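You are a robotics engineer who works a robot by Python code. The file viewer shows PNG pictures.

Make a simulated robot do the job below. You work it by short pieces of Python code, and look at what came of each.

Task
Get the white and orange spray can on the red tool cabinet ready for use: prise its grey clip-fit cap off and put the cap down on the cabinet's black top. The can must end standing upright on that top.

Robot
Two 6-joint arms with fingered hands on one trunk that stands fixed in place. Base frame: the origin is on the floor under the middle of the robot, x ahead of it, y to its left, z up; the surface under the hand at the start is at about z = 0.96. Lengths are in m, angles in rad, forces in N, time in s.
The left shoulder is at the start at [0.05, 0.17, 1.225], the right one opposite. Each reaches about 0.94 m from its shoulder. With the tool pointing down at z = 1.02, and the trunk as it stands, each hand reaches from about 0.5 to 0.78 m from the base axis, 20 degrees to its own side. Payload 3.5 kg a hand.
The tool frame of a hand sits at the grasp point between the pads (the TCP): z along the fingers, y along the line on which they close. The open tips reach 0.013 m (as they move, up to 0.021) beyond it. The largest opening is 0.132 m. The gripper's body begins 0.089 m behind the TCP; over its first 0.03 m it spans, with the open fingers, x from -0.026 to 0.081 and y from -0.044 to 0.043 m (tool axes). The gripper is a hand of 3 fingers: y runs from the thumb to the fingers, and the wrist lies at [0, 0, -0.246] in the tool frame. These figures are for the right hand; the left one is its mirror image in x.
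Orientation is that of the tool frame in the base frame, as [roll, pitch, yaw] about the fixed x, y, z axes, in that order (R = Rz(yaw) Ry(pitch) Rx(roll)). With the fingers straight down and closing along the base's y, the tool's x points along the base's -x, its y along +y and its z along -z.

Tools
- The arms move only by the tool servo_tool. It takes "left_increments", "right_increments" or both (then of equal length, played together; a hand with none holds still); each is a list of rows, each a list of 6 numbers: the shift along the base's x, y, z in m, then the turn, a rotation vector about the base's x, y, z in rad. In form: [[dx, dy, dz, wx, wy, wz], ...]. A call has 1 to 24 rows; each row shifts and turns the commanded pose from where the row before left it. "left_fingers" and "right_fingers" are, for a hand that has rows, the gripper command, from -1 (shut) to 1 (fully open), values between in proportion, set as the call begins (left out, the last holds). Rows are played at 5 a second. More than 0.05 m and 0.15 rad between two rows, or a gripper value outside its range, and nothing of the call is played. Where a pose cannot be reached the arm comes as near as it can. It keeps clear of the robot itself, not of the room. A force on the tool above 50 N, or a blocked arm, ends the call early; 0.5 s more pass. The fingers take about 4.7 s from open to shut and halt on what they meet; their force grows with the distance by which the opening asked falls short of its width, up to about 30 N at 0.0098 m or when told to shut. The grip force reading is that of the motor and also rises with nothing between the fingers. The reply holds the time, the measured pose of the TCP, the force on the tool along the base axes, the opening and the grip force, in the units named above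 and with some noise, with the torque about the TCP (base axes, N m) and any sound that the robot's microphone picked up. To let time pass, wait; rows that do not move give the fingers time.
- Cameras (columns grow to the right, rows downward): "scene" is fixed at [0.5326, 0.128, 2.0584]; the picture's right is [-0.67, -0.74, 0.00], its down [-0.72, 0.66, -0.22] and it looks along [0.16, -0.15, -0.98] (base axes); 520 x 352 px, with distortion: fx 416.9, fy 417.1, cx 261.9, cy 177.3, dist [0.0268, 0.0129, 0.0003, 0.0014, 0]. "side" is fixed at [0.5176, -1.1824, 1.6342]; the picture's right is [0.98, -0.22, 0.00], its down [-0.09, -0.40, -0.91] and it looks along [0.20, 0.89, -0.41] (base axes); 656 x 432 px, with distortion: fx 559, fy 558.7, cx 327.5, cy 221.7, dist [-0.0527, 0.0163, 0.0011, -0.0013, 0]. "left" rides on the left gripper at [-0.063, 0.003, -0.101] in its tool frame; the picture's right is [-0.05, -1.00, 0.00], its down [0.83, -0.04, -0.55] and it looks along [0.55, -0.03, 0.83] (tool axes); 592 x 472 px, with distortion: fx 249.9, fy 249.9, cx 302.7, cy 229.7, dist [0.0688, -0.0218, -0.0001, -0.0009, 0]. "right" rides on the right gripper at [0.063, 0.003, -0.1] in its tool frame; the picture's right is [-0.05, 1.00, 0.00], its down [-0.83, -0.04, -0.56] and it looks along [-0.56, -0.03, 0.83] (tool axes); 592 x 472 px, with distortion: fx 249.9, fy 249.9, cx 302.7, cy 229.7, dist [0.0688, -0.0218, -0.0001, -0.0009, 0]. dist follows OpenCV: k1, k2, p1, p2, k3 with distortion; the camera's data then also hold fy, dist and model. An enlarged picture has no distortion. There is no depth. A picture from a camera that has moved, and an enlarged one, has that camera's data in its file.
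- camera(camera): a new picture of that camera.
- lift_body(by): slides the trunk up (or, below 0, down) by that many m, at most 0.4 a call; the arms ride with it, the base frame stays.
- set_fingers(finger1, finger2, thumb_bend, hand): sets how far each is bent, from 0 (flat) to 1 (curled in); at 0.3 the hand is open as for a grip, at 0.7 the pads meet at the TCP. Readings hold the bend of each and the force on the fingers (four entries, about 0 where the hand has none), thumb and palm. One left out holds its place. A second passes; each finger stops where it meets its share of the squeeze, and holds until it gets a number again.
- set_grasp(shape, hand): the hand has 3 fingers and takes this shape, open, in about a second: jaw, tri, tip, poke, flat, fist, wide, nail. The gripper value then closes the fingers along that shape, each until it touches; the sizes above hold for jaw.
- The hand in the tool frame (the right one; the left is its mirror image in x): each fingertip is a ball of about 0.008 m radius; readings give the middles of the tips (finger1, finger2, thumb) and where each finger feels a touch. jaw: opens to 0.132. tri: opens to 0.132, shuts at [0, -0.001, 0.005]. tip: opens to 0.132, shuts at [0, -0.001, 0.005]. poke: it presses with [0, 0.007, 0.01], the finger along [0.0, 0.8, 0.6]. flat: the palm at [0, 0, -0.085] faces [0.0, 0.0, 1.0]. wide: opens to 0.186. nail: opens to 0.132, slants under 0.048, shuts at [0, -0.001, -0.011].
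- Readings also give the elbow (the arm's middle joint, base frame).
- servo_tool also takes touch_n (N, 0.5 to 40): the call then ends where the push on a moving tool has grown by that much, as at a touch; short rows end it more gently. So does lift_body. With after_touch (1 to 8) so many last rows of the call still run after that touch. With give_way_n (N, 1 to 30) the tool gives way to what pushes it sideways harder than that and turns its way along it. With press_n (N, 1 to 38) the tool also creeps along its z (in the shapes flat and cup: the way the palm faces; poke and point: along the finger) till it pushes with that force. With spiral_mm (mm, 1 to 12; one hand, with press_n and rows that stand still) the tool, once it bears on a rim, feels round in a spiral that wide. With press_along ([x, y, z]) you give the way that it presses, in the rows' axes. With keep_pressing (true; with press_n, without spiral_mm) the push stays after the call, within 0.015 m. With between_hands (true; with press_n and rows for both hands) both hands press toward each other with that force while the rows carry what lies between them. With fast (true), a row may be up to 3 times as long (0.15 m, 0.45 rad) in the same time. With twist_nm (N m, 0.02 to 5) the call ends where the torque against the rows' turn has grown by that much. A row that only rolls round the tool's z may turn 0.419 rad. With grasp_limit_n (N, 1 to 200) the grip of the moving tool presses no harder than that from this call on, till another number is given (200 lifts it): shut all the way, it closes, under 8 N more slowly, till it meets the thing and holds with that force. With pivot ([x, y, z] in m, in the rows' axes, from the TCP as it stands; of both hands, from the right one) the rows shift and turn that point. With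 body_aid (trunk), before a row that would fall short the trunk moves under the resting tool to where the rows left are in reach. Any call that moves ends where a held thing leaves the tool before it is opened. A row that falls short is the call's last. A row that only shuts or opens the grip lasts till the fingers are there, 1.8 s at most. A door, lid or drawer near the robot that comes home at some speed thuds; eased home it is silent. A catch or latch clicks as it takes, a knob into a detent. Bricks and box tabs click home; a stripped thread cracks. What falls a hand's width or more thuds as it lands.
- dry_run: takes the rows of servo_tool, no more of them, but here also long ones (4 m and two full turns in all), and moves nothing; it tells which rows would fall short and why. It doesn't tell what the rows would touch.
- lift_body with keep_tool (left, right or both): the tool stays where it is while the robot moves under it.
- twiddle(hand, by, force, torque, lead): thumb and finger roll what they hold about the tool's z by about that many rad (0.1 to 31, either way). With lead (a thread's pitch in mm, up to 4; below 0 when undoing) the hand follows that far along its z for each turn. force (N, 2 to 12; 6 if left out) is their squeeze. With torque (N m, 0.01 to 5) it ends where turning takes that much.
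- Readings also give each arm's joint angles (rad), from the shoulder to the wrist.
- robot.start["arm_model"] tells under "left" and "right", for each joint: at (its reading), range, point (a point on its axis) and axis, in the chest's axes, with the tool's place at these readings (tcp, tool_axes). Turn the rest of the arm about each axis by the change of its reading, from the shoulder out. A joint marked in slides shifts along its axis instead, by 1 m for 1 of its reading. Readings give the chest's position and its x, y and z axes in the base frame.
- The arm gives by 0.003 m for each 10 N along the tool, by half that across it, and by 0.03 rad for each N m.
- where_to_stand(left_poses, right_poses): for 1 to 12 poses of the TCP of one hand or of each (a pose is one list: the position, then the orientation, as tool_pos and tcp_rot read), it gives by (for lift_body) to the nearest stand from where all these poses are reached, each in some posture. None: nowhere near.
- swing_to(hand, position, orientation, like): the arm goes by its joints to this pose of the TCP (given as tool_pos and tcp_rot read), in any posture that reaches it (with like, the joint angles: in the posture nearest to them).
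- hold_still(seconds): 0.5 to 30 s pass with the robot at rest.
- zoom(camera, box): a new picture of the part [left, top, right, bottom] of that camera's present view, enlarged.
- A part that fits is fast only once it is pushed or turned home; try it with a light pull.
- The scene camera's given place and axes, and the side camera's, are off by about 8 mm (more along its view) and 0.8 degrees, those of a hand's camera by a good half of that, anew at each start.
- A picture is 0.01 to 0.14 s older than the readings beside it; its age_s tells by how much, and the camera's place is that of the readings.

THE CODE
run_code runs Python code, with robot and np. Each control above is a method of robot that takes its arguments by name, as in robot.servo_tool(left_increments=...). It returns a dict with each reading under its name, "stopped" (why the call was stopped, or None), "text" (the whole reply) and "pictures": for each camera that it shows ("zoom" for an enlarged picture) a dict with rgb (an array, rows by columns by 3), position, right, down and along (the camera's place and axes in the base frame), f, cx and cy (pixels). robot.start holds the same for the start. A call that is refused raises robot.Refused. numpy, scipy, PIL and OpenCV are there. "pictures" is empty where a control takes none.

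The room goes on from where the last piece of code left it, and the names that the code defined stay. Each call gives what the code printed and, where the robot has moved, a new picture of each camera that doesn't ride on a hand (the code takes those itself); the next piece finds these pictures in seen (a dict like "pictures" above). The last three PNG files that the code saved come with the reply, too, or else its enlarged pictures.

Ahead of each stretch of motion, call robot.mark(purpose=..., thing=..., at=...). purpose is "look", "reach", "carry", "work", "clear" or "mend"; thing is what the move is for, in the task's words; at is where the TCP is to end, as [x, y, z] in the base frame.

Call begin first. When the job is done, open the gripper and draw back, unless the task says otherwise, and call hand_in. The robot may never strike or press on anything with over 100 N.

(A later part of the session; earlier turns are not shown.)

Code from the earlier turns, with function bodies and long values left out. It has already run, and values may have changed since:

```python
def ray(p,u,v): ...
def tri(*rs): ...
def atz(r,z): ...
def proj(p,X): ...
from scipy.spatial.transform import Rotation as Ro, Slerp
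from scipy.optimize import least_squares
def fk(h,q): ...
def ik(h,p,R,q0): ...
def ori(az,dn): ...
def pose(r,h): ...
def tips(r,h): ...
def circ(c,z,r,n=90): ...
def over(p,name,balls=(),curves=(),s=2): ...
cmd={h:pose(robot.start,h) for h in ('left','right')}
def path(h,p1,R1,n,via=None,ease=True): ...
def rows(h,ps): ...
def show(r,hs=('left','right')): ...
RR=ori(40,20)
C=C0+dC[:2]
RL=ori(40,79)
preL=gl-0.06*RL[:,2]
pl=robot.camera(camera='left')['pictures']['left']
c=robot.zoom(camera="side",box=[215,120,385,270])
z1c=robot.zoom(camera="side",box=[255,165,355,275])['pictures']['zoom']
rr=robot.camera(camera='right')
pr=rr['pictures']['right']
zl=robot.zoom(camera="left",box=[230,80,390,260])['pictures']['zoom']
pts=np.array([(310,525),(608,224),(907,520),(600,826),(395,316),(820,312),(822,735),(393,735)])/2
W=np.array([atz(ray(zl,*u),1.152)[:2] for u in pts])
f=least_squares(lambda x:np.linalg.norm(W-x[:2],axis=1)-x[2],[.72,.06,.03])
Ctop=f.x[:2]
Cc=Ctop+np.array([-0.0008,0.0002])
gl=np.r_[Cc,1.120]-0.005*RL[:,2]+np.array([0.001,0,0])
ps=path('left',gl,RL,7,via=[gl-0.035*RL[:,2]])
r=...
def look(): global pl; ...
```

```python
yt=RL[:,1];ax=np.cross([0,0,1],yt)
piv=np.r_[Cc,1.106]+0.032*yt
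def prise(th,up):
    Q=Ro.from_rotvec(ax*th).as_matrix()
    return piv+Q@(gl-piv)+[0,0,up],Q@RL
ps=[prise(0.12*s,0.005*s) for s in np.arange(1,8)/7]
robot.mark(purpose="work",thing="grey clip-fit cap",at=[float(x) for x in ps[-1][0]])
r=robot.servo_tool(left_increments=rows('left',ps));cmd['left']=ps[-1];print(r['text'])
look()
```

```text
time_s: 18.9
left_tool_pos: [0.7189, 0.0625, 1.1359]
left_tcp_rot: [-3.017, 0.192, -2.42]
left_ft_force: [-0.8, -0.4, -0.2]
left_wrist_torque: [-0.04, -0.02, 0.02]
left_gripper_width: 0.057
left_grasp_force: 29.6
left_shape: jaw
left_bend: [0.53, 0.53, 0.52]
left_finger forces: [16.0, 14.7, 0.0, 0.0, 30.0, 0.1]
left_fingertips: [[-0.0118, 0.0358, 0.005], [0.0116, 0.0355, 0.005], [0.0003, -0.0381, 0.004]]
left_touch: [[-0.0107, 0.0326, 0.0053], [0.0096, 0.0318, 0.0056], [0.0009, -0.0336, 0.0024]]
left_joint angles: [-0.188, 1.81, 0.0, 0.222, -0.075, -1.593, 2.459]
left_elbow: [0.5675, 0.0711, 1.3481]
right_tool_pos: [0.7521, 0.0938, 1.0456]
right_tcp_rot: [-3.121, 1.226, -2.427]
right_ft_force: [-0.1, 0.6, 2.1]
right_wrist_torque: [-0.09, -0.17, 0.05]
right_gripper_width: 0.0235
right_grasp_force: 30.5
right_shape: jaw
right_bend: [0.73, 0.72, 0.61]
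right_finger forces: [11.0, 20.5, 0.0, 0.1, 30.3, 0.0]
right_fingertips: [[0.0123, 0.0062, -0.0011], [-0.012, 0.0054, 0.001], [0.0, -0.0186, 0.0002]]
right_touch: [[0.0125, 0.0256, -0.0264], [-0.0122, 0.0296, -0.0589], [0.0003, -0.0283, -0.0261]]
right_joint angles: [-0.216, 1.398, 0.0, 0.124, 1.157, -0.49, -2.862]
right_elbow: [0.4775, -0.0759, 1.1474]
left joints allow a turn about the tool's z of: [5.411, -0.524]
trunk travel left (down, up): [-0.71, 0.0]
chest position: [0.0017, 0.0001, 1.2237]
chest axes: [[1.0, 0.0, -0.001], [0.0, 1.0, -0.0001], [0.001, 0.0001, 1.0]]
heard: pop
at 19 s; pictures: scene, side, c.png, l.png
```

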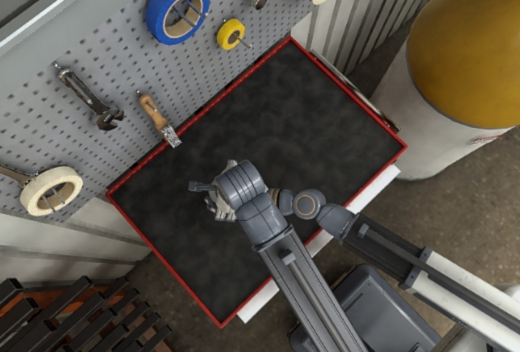

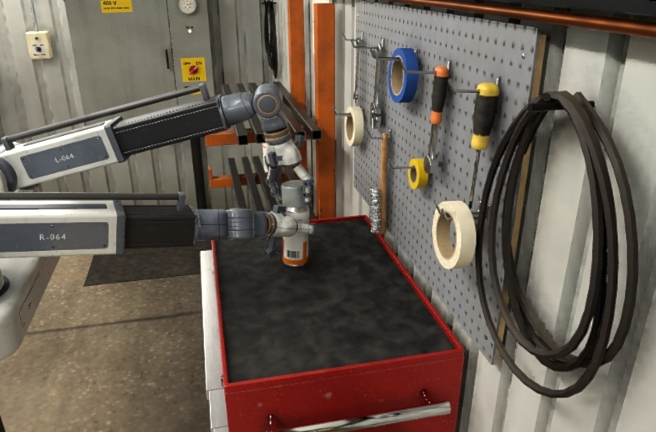

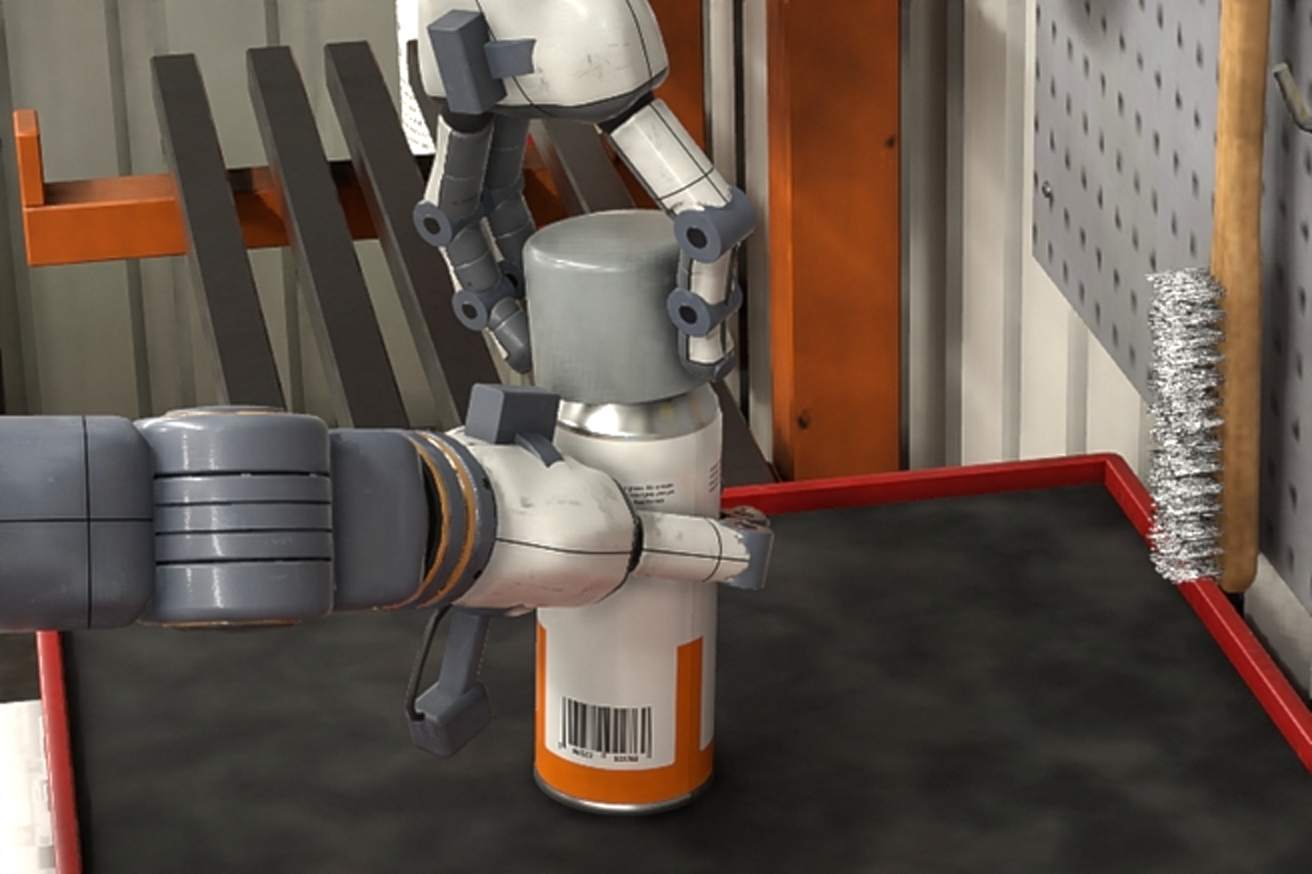

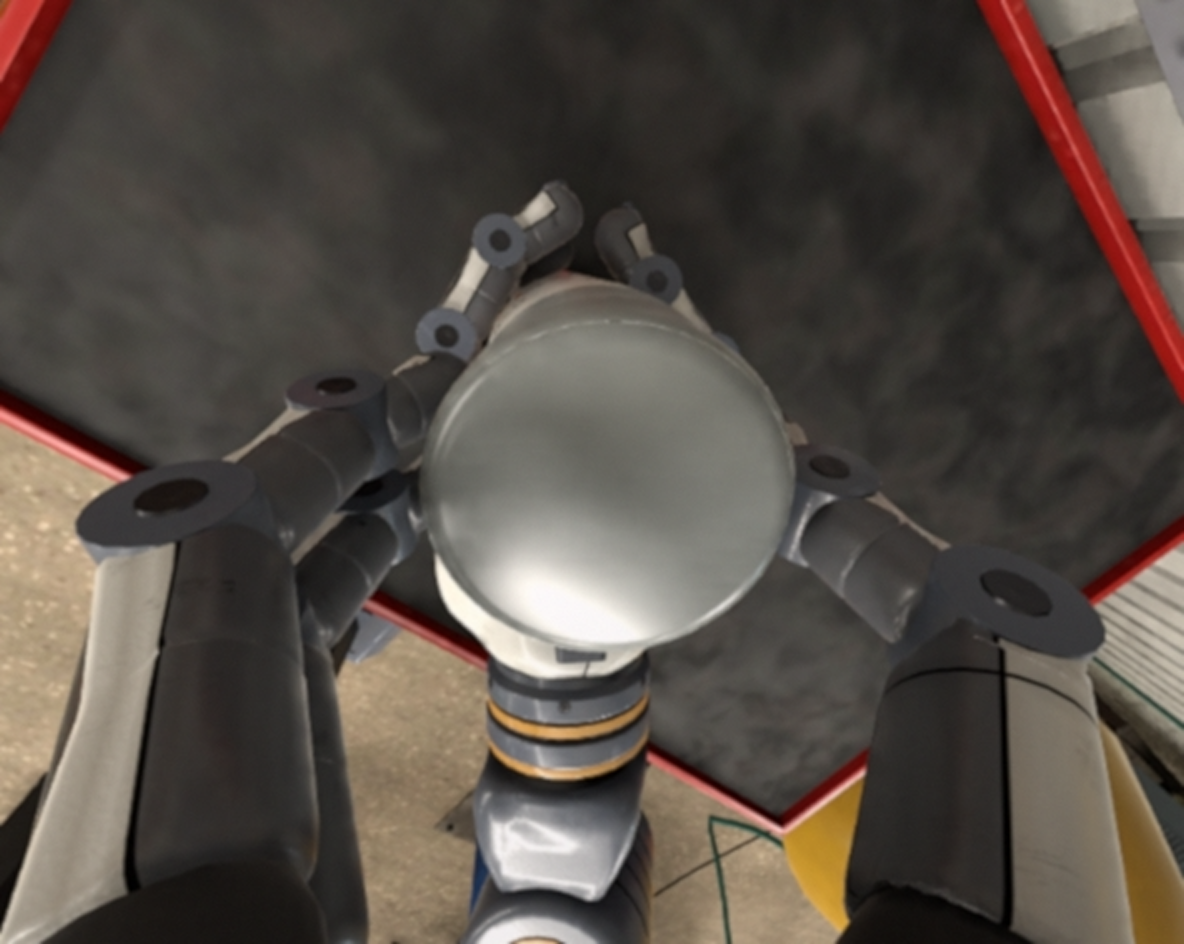

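```python
sil=np.array([(243,0),(282,230),(335,520),(385,815),(958,0),(931,190),(893,430),(848,770)])/2
T0=np.r_[Ctop,1.152]
def res(x):
    a=np.r_[x,1.];a/=np.linalg.norm(a);o=[]
    for u in sil:
        p,d=ray(pr,*u);n=np.cross(a,d);o.append(abs(n@(p-T0))/np.linalg.norm(n)-0.0328)
    return o
f=least_squares(res,[0,0]);print('lean',f.x,f.fun)
lean=np.clip(f.x,-0.04,0.04)
Rp=Ro.from_rotvec(np.cross(np.r_[lean,1],[0,0,1])).as_matrix()@RL
from scipy.interpolate import PchipInterpolator
p0,R0=cmd['left'];PL=np.array([0.635,0.205])
dv=PL-p0[:2]
wp=np.array([p0,np.r_[p0[:2],1.165],np.r_[p0[:2]+0.03*dv,1.19],np.r_[p0[:2]+0.2*dv,1.203],np.r_[p0[:2]+0.55*dv,1.19],np.r_[p0[:2]+0.88*dv,1.14],np.r_[PL,1.06],np.r_[PL,0.992]])
L=np.r_[0,np.cumsum(np.linalg.norm(np.diff(wp,axis=0),axis=1))];sp=PchipInterpolator(L/L[-1],wp)
sl=Slerp([0,1],Ro.from_matrix([R0,Rp]));ps=[]
for t in np.arange(1,23)/22:
    s=min(1,0.25*t+0.75*(3*t*t-2*t**3));ps.append((sp(s),sl(min(1,s/0.85)).as_matrix()))
for p,R in ps:
    th=p+R@np.array([0,-0.048,0.012]);print(p,round(np.linalg.norm(p[:2]-Cc),3),round(np.linalg.norm(th[:2]-Cc),3),round(th[2],3))
d=robot.dry_run(left_increments=rows('left',ps));print(d['text'])
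if 'every row is in reach' in d['text']:
    robot.mark(purpose="carry",thing="grey clip-fit cap",at=[0.635,0.205,0.98])
    r=robot.servo_tool(left_increments=rows('left',ps));cmd['left']=ps[-1];show(r)
    c=robot.zoom(camera="side",box=[205,150,365,275]);over(c['pictures']['zoom'],'c.png')
    pl=robot.camera(camera='left')['pictures']['left'];over(pl,'l.png')
```

```text
lean [ 0.068  -0.0118] [ 0.0002  0.0003 -0.     -0.0011 -0.0009 -0.0003  0.0004  0.0016]
[0.7196 0.062  1.1396] 0.002 0.047 1.134
[0.7196 0.062  1.1487] 0.002 0.047 1.143
[0.7196 0.062  1.1606] 0.002 0.047 1.154
[0.7191 0.0628 1.1757] 0.003 0.046 1.169
[0.7169 0.0666 1.1906] 0.007 0.042 1.184
[0.7089 0.0801 1.2005] 0.023 0.027 1.194
[0.6985 0.0977 1.2026] 0.043 0.011 1.195
[0.6875 0.1162 1.1989] 0.065 0.02 1.191
[0.6764 0.135  1.1924] 0.087 0.04 1.185
[0.6663 0.1521 1.1833] 0.106 0.06 1.175
[0.6562 0.1691 1.1683] 0.126 0.079 1.16
[0.6481 0.1829 1.15  ] 0.142 0.095 1.141
[0.6432 0.1911 1.1313] 0.152 0.105 1.122
[0.6394 0.1976 1.1105] 0.159 0.112 1.101
[0.6366 0.2023 1.0889] 0.165 0.118 1.079
[0.6351 0.2047 1.0683] 0.168 0.121 1.059
[0.635 0.205 1.05 ] 0.168 0.121 1.04
[0.635  0.205  1.0335] 0.168 0.121 1.023
[0.635  0.205  1.0191] 0.168 0.121 1.009
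[0.635  0.205  1.0071] 0.168 0.121 0.997
[0.635 0.205 0.998] 0.168 0.121 0.988
[0.635 0.205 0.992] 0.168 0.121 0.982
every row is in reach
left fingertips at the last pose, as now bent (base frame): [[0.621, 0.241, 0.989], [0.603, 0.226, 0.984], [0.66, 0.177, 0.99]]
t 23.7 stopped None
left {'tool_pos': [0.6343, 0.2045, 0.9936], 'tcp_rot': [-3.105, 0.215, -2.437], 'ft_force': [-0.5, -0.4, -0.5], 'wrist_torque': [0.0, 0.02, 0.02], 'gripper_width': 0.057, 'grasp_force': 29.3, 'shape': 'jaw', 'bend': [0.53, 0.53, 0.52], 'finger forces': [15.9, 14.7, 0.0, 0.1, 30.2, 0.0], 'fingertips': [[-0.0118, 0.0358, 0.005], [0.0116, 0.0355, 0.005], [-0.0006, -0.038, 0.0027]], 'touch': [[-0.0104, 0.0315, 0.0049], [0.0096, 0.0319, 0.006], [0.001, -0.0333, 0.0027]], 'joint angles': [0.014, 1.588, 0.0, 0.117, -0.11, -1.398, 2.264]}
right {'tool_pos': [0.7521, 0.094, 1.0455], 'tcp_rot': [-3.12, 1.226, -2.425], 'ft_force': [1.0, 0.0, 2.3], 'wrist_torque': [-0.05, -0.21, 0.04], 'gripper_width': 0.0236, 'grasp_force': 30.1, 'shape': 'jaw', 'bend': [0.73, 0.72, 0.61], 'finger forces': [11.3, 20.0, 0.0, 0.1, 32.0, 0.1], 'fingertips': [[0.0123, 0.0062, -0.0011], [-0.012, 0.0054, 0.001], [0.0001, -0.0171, 0.0005]], 'touch': [[0.014, 0.0266, -0.0271], [-0.0123, 0.0293, -0.0594], [0.001, -0.0266, -0.0265]], 'joint angles': [-0.216, 1.398, 0.0, 0.124, 1.159, -0.49, -2.862]}
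{"left joints allow a turn about the tool's z of": [5.236, -0.698]}
at 24 s; pictures: scene, side, c.png, l.png
```

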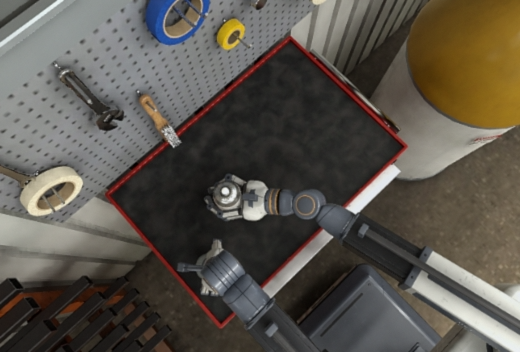

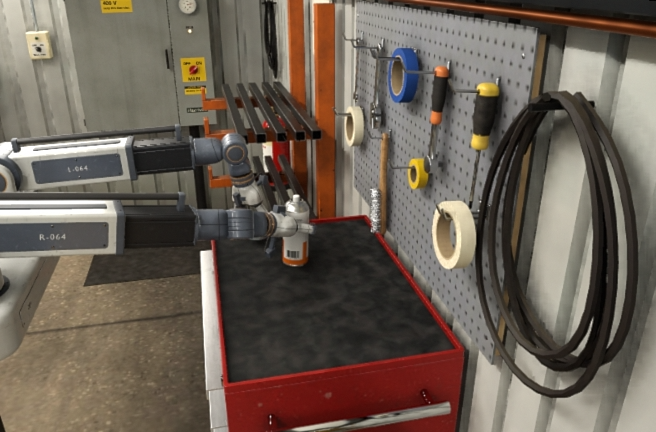

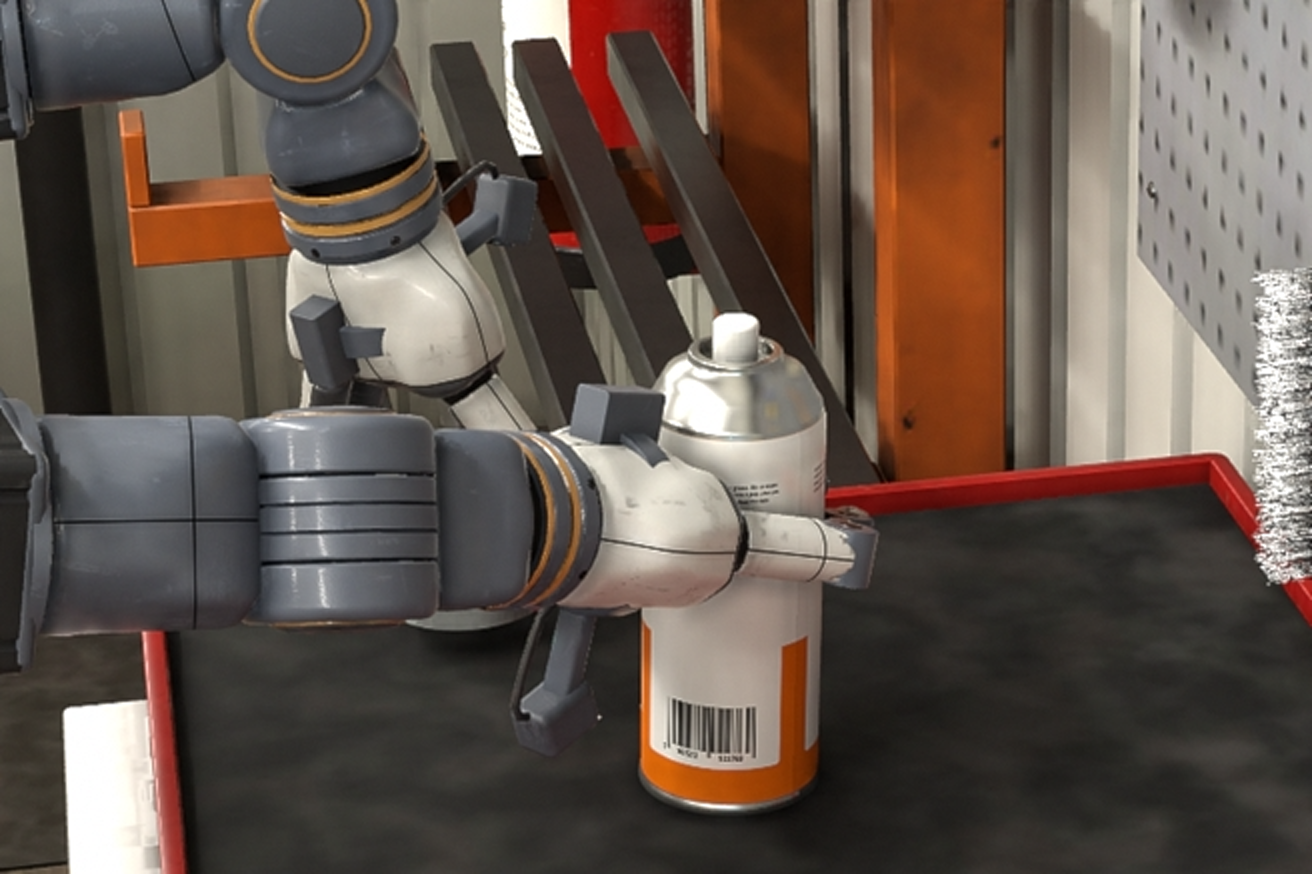

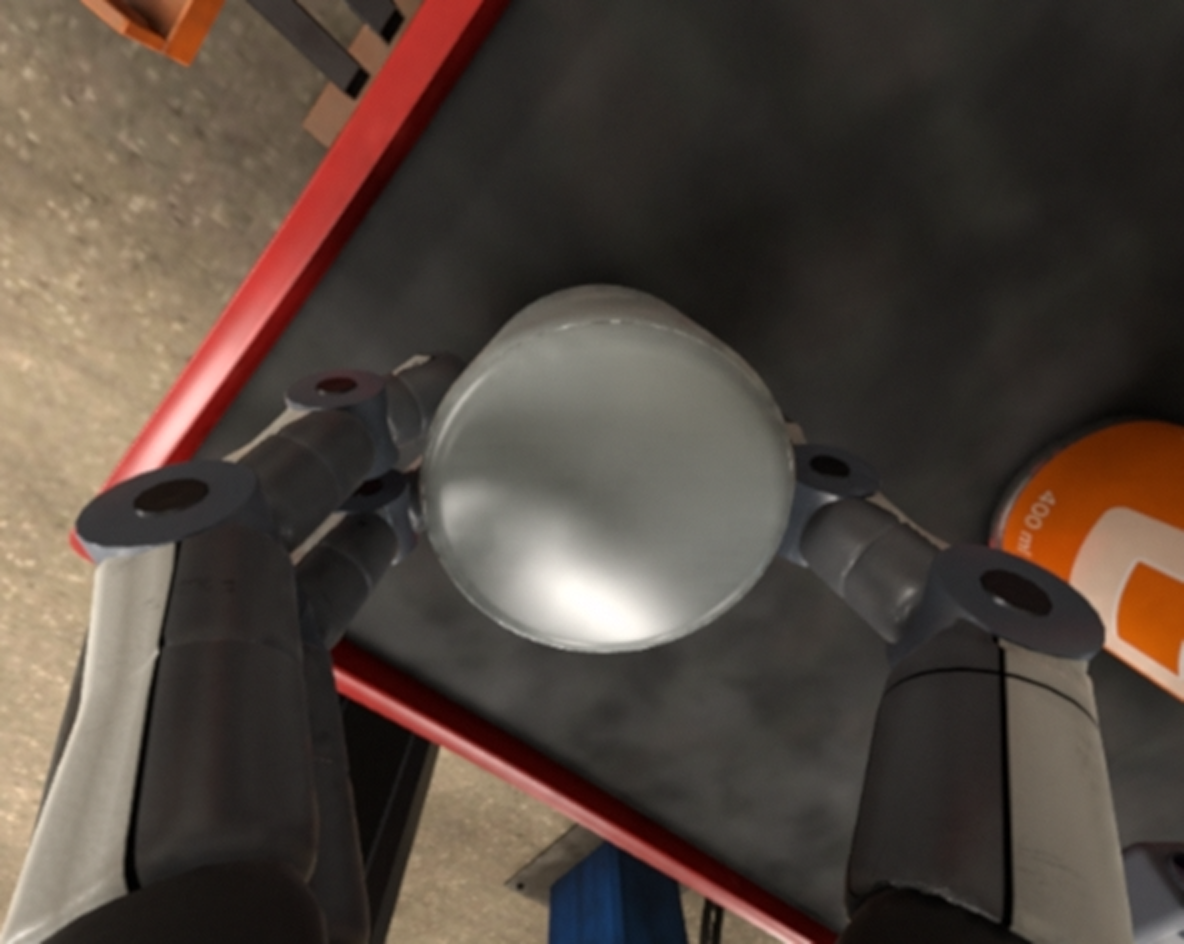

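```python
robot.mark(purpose="carry",thing="grey clip-fit cap",at=[0.635,0.205,0.978])
r=robot.servo_tool(left_increments=[[0,0,-0.0025,0,0,0]]*10,touch_n=2.5);show(r,['left']);print(tips(r,'left'))
c=robot.zoom(camera="side",box=[225,205,325,275]);over(c['pictures']['zoom'],'c.png')
pl=robot.camera(camera='left')['pictures']['left'];over(pl,'l.png')
```

```text
t 25.8 stopped stopped in row 8 (left hand): the force on the tool changed by as much as was asked; the commanded pose now lies on the row's line, as far along as the tool got
left {'tool_pos': [0.6329, 0.2054, 0.9783], 'tcp_rot': [-3.107, 0.216, -2.44], 'ft_force': [-0.8, -0.2, 1.6], 'wrist_torque': [0.0, 0.03, 0.04], 'gripper_width': 0.057, 'grasp_force': 29.7, 'shape': 'jaw', 'bend': [0.53, 0.53, 0.52], 'finger forces': [15.6, 16.9, 0.1, 0.0, 30.7, 0.0], 'fingertips': [[-0.0118, 0.0358, 0.005], [0.0116, 0.0355, 0.005], [-0.0006, -0.038, 0.0027]], 'touch': [[-0.0093, 0.0322, 0.0055], [0.0098, 0.032, 0.0058], [0.0011, -0.033, 0.0029]], 'joint angles': [0.014, 1.562, 0.0, 0.117, -0.112, -1.372, 2.267]}
{"left joints allow a turn about the tool's z of": [5.236, -0.698], 'stopped in row 8 (left hand)': "the force on the tool changed by as much as was asked; the commanded pose now lies on the row's line, as far along as the tool got"}
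[[0.6197 0.2409 0.9747]
 [0.6025 0.2259 0.9697]
 [0.6581 0.1769 0.9771]]
at 26 s; pictures: scene, side, c.png, l.png
```

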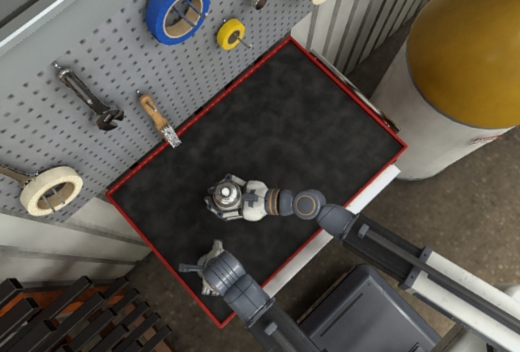

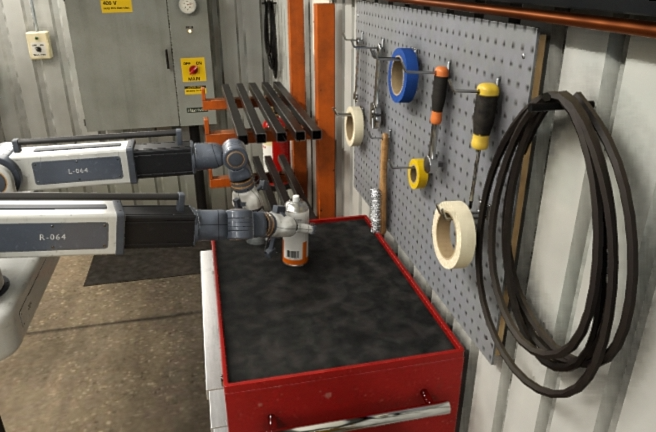

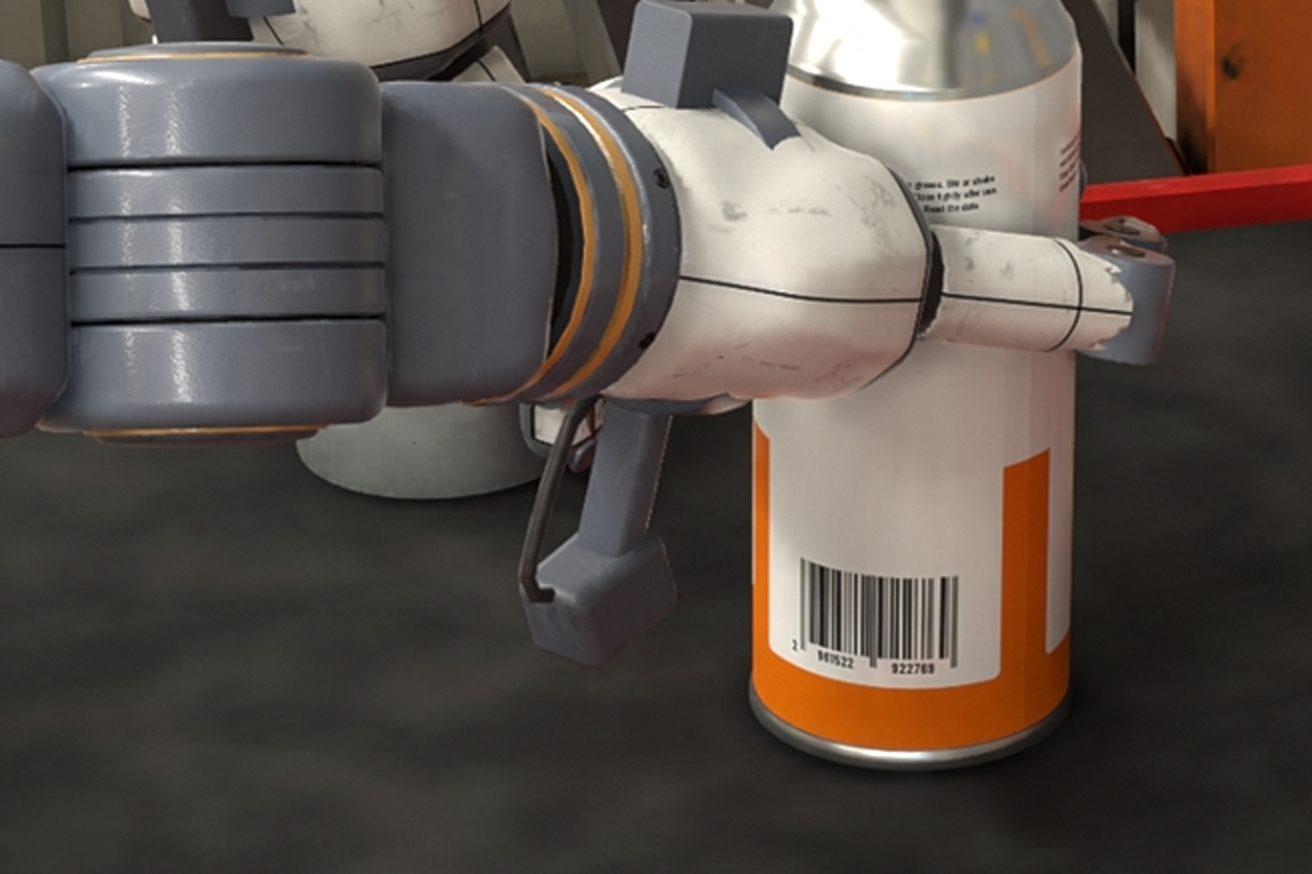

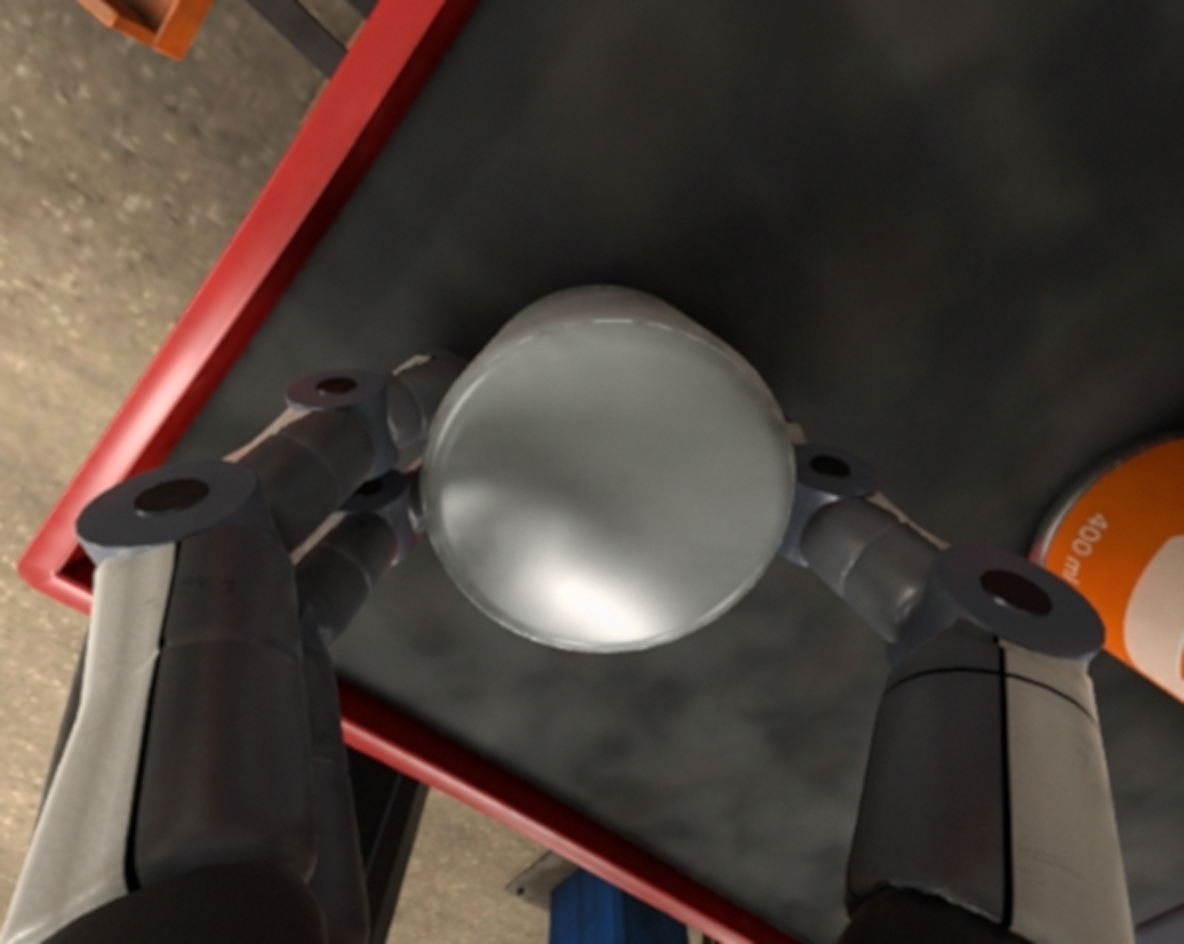

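```python
cmd['left']=pose(r,'left');p0,R0=cmd['left']
pe=p0+np.array([-0.03,0.02,0.17])
robot.mark(purpose="clear",thing="grey clip-fit cap",at=[float(x) for x in pe])
r=robot.servo_tool(left_increments=[[0]*6],left_fingers=0.4);show(r,['left'])
if r['stopped'] is None and r['left_gripper_width']>0.08:
    ps=path('left',pe,R0,9,via=[p0+[-0.003,0,0.11]])
    r=robot.servo_tool(left_increments=rows('left',ps),left_fingers=1);cmd['left']=ps[-1];show(r)
a=robot.zoom(camera="scene",box=[160,150,290,290]);over(a['pictures']['zoom'],'a.png')
c=robot.zoom(camera="side",box=[205,150,365,275]);over(c['pictures']['zoom'],'c.png')
pl=robot.camera(camera='left')['pictures']['left'];over(pl,'l.png')
```

```text
t 27.5 stopped None
left {'tool_pos': [0.6334, 0.2066, 0.9777], 'tcp_rot': [-3.107, 0.216, -2.44], 'ft_force': [-1.1, 0.5, 2.2], 'mean force': [0.11, -0.06, 1.2], 'wrist_torque': [0.05, 0.08, -0.01], 'gripper_width': 0.095, 'grasp_force': 0.0, 'shape': 'jaw', 'bend': [0.42, 0.41, 0.41], 'finger forces': [0.0, 1.6, 0.1, 0.0, 0.0, 0.0], 'fingertips': [[-0.0127, 0.054, 0.0052], [0.0124, 0.0571, 0.0052], [0.0001, -0.0559, 0.0047]], 'touch': [None, [0.0165, 0.0602, 0.0139], None], 'joint angles': [0.016, 1.562, 0.0, 0.117, -0.112, -1.372, 2.265]}
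{"left joints allow a turn about the tool's z of": [5.236, -0.698]}
t 30.4 stopped None
left {'tool_pos': [0.6044, 0.226, 1.1473], 'tcp_rot': [-3.103, 0.218, -2.439], 'ft_force': [0.4, 0.9, 0.3], 'wrist_torque': [0.02, 0.0, -0.01], 'gripper_width': 0.1315, 'grasp_force': 0.1, 'shape': 'jaw', 'bend': [0.3, 0.3, 0.3], 'finger forces': [0.2, 0.0, 0.0, 0.0, 0.0, 0.0], 'fingertips': [[-0.0118, 0.074, 0.0048], [0.0127, 0.0744, 0.0059], [-0.0001, -0.0755, 0.004]], 'joint angles': [0.056, 1.883, 0.0, 0.113, -0.101, -1.686, 2.192]}
right {'tool_pos': [0.7523, 0.0928, 1.0463], 'tcp_rot': [-3.108, 1.228, -2.414], 'ft_force': [1.6, 0.0, 1.8], 'wrist_torque': [-0.06, -0.2, 0.0], 'gripper_width': 0.0234, 'grasp_force': 29.6, 'shape': 'jaw', 'bend': [0.73, 0.72, 0.61], 'finger forces': [12.3, 19.9, 0.0, 0.0, 31.3, 0.1], 'fingertips': [[0.0122, 0.0065, -0.002], [-0.012, 0.0054, 0.001], [-0.0007, -0.0171, 0.0009]], 'touch': [[0.0127, 0.0259, -0.0254], [-0.0131, 0.0303, -0.0592], [0.0014, -0.0279, -0.0256]], 'joint angles': [-0.216, 1.396, 0.0, 0.124, 1.166, -0.489, -2.873]}
{"left joints allow a turn about the tool's z of": [5.061, -0.698]}
at 30 s; pictures: scene, side, a.png, c.png, l.png
```

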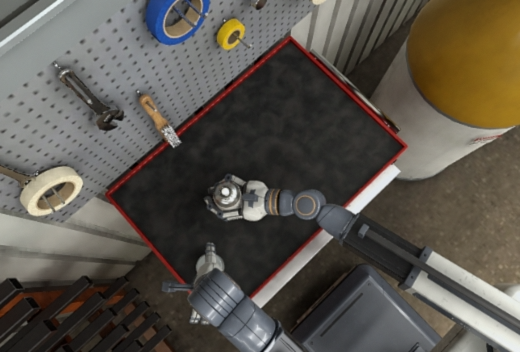

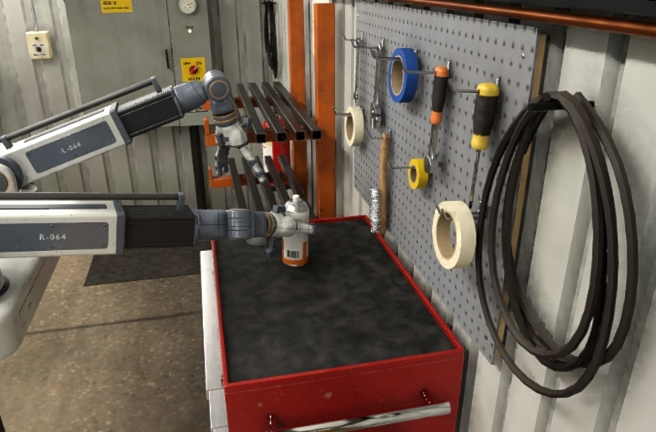

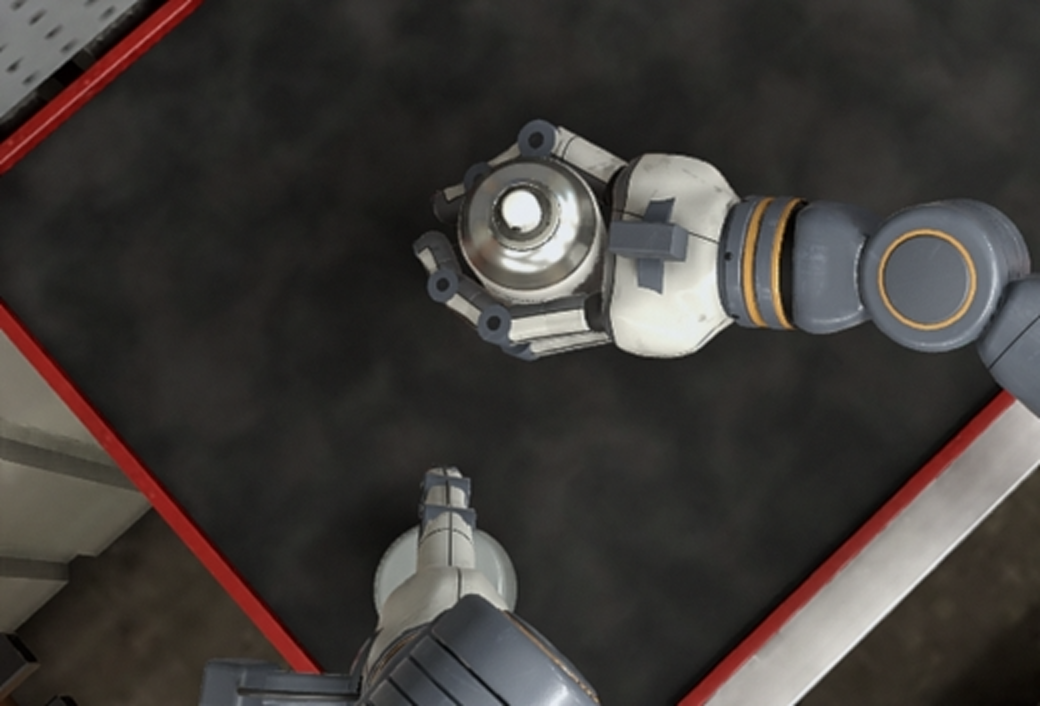

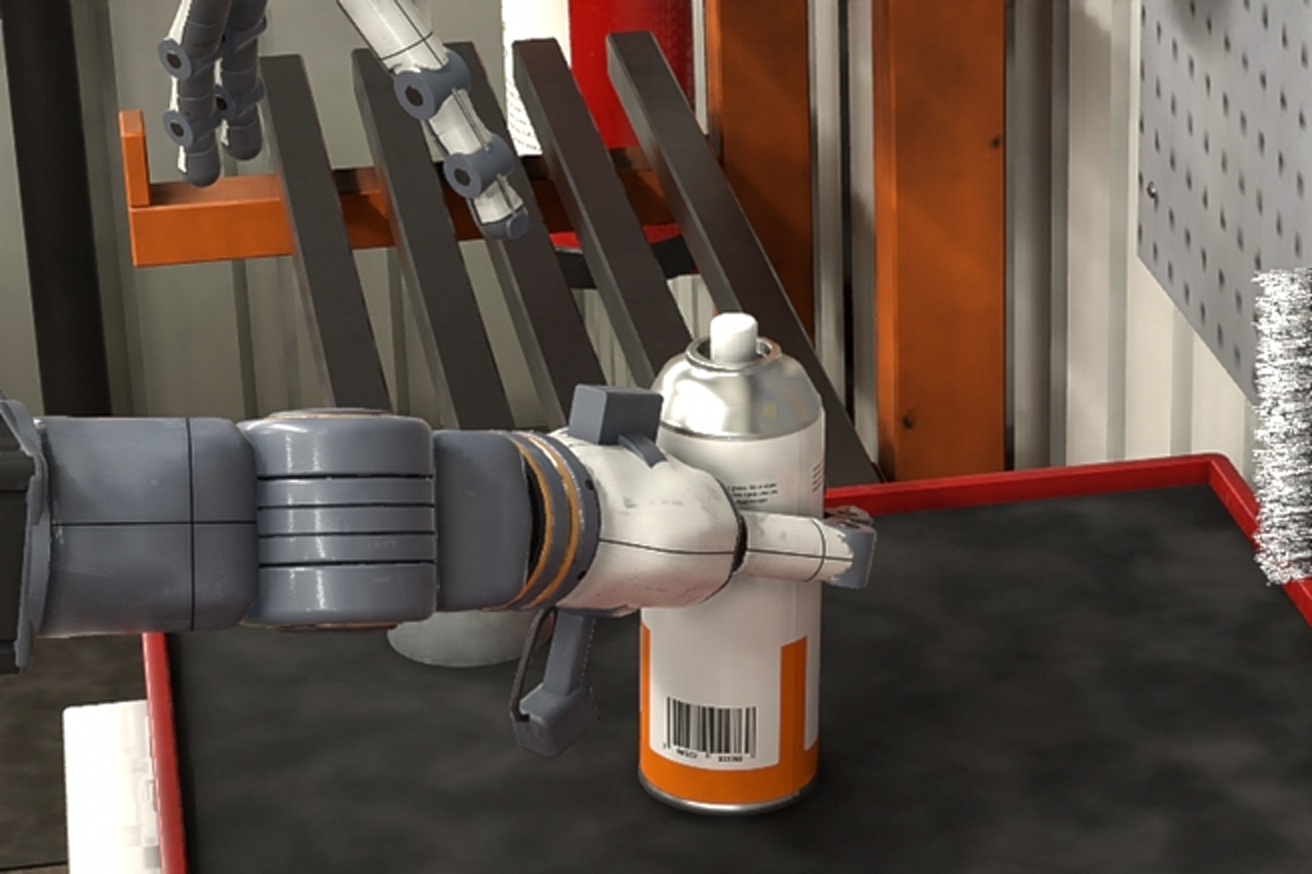

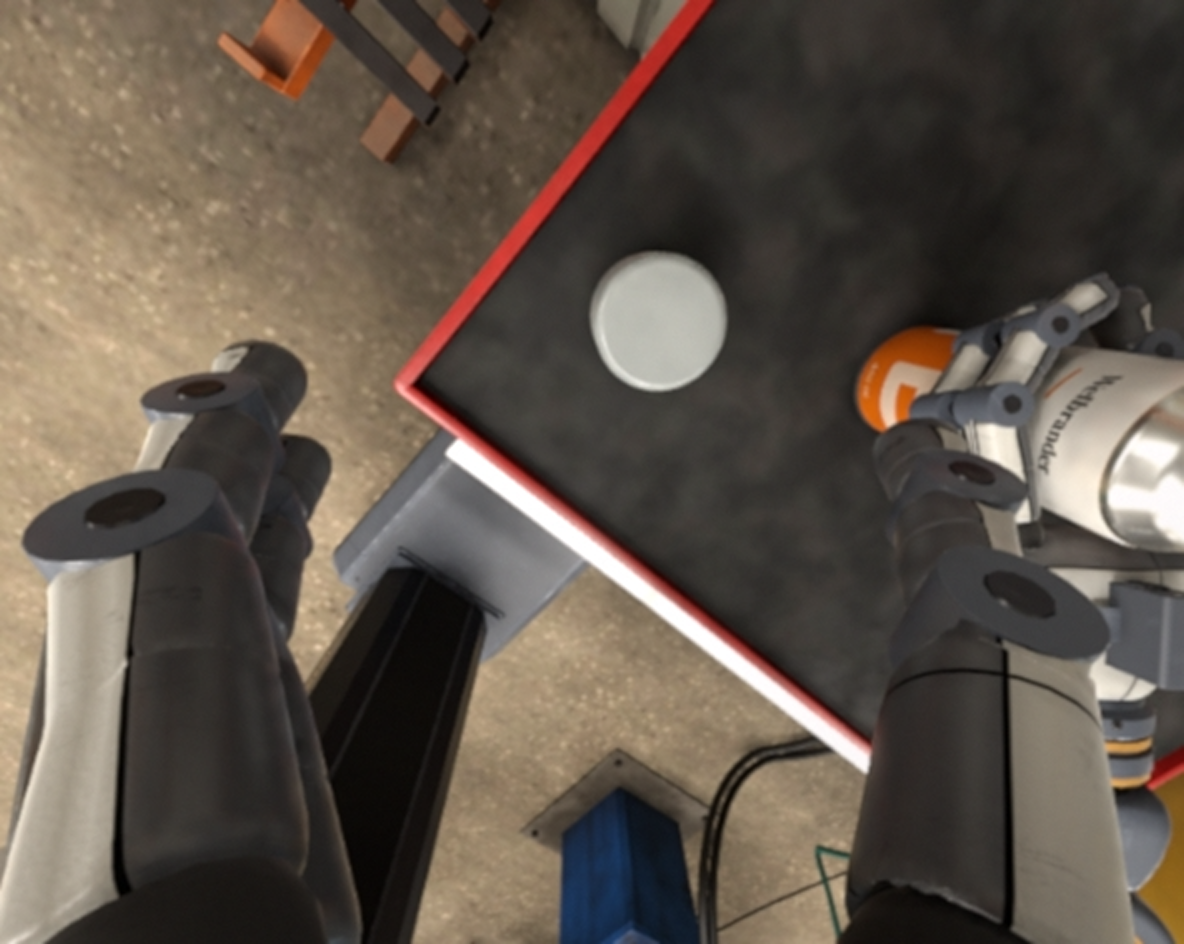

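```python
p0,R0=cmd['right'];pe=np.array([0.625,-0.016,1.14]);Re=ori(40,45)
ps=path('right',pe,Re,16,via=[p0-0.09*RR[:,2]])
d=robot.dry_run(right_increments=rows('right',ps));print(d['text'])
robot.mark(purpose="clear",thing="white and orange spray can",at=[float(x) for x in pe])
r=robot.servo_tool(right_increments=[[0]*6],right_fingers=1);show(r,['right'])
a=robot.zoom(camera="scene",box=[170,150,290,240]);over(a['pictures']['zoom'],'a.png')
c=robot.zoom(camera="side",box=[205,150,365,275]);over(c['pictures']['zoom'],'c.png')
```

```text
every row is in reach
right fingertips at the last pose, as now bent (base frame): [[0.612, -0.019, 1.135], [0.627, -0.007, 1.15], [0.635, -0.029, 1.141]]
t 32.1 stopped None
right {'tool_pos': [0.7531, 0.0933, 1.0456], 'tcp_rot': [-3.121, 1.226, -2.428], 'ft_force': [0.1, 0.2, 0.2], 'mean force': [-0.32, 0.17, 0.5], 'wrist_torque': [-0.01, -0.04, 0.04], 'gripper_width': 0.131, 'grasp_force': 0.1, 'shape': 'jaw', 'bend': [0.3, 0.3, 0.31], 'finger forces': [0.1, 0.1, 0.0, 0.0, 0.0, 0.0], 'fingertips': [[0.0122, 0.0738, 0.0055], [-0.0117, 0.0742, 0.0054], [-0.0002, -0.0749, 0.0037]], 'joint angles': [-0.216, 1.398, 0.0, 0.124, 1.157, -0.49, -2.861]}
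{"right joints allow a turn about the tool's z of": [5.76, -0.175]}
at 32 s; pictures: scene, side, a.png, c.png
```

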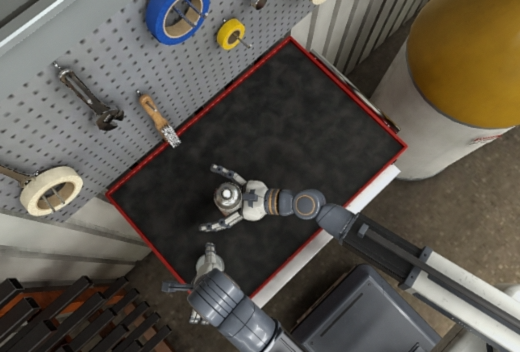

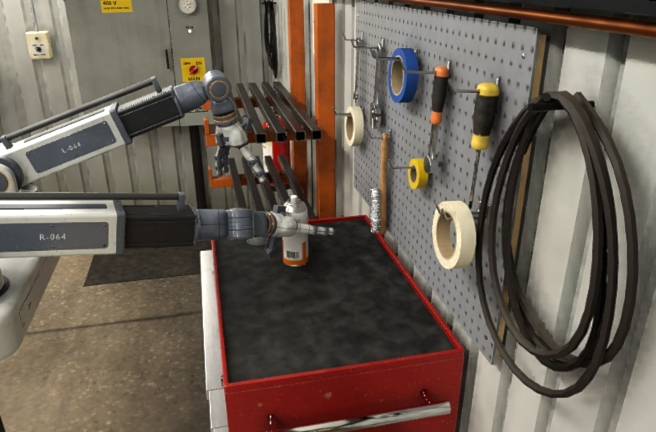

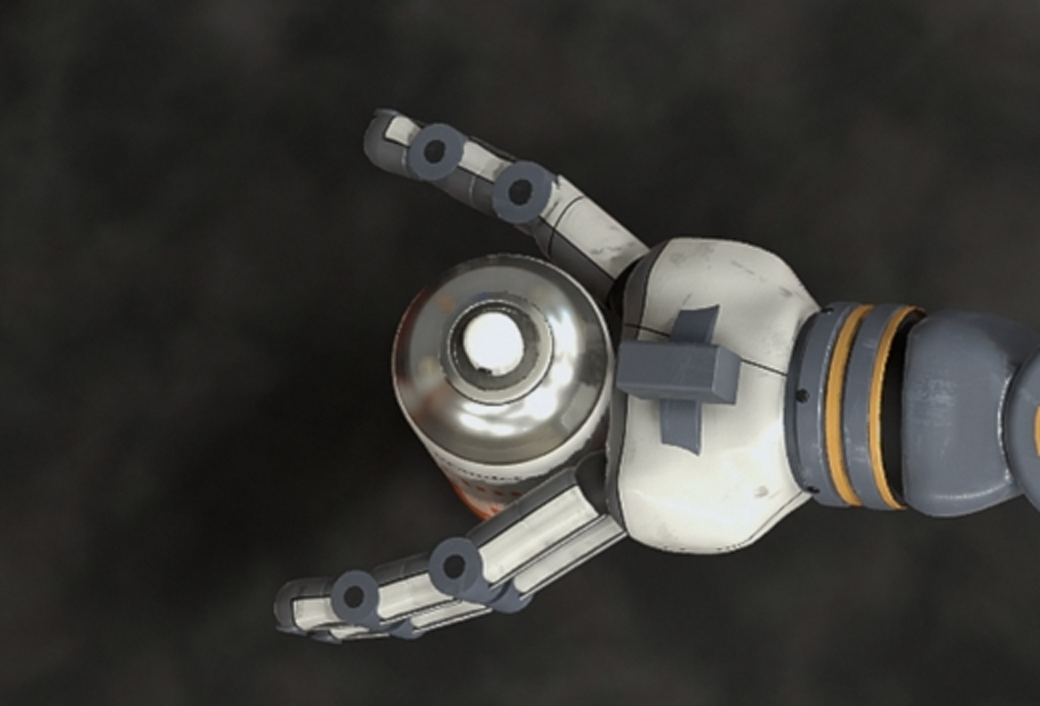

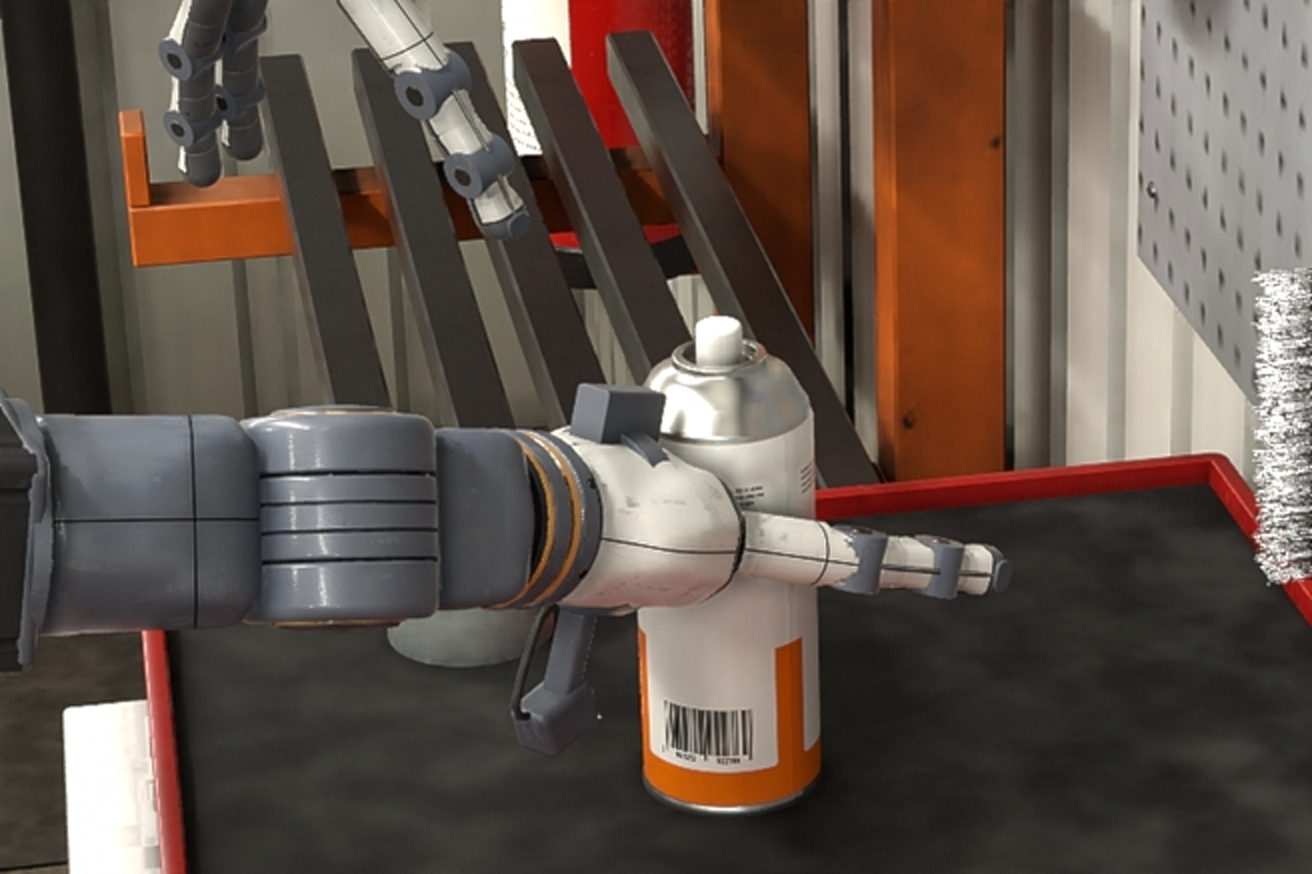

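```python
robot.mark(purpose="clear",thing="white and orange spray can",at=[float(x) for x in pe])
r=robot.servo_tool(right_increments=rows('right',ps));cmd['right']=ps[-1];show(r)
a=robot.zoom(camera="scene",box=[160,150,290,290]);over(a['pictures']['zoom'],'a.png')
c=robot.zoom(camera="side",box=[205,150,365,275]);over(c['pictures']['zoom'],'c.png')
pl=robot.camera(camera='left')['pictures']['left'];over(pl,'l.png')
```

```text
t 35.6 stopped None
left {'tool_pos': [0.6043, 0.2259, 1.1475], 'tcp_rot': [-3.103, 0.218, -2.439], 'ft_force': [-0.8, -0.5, 0.0], 'wrist_torque': [-0.01, -0.01, -0.04], 'gripper_width': 0.1315, 'grasp_force': 0.2, 'shape': 'jaw', 'bend': [0.3, 0.3, 0.3], 'finger forces': [0.0, 0.0, 0.0, 0.0, 0.0, 0.1], 'fingertips': [[-0.0118, 0.074, 0.0048], [0.0127, 0.0744, 0.0059], [-0.0001, -0.0755, 0.004]], 'joint angles': [0.056, 1.883, 0.0, 0.113, -0.101, -1.686, 2.192]}
right {'tool_pos': [0.6233, -0.0151, 1.1419], 'tcp_rot': [-3.128, 0.788, -2.438], 'ft_force': [-0.6, 0.5, 1.0], 'wrist_torque': [0.0, -0.01, -0.01], 'gripper_width': 0.1319, 'grasp_force': 0.1, 'shape': 'jaw', 'bend': [0.3, 0.3, 0.3], 'finger forces': [0.0, 0.0, 0.0, 0.0, 0.1, 0.0], 'fingertips': [[0.0122, 0.0738, 0.0055], [-0.0117, 0.0742, 0.0054], [-0.0002, -0.0749, 0.0037]], 'joint angles': [-0.099, 1.778, 0.0, 0.028, 0.45, -1.122, -2.229]}
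{"right joints allow a turn about the tool's z of": [5.236, -0.698]}
at 36 s; pictures: scene, side, a.png, c.png, l.png
```

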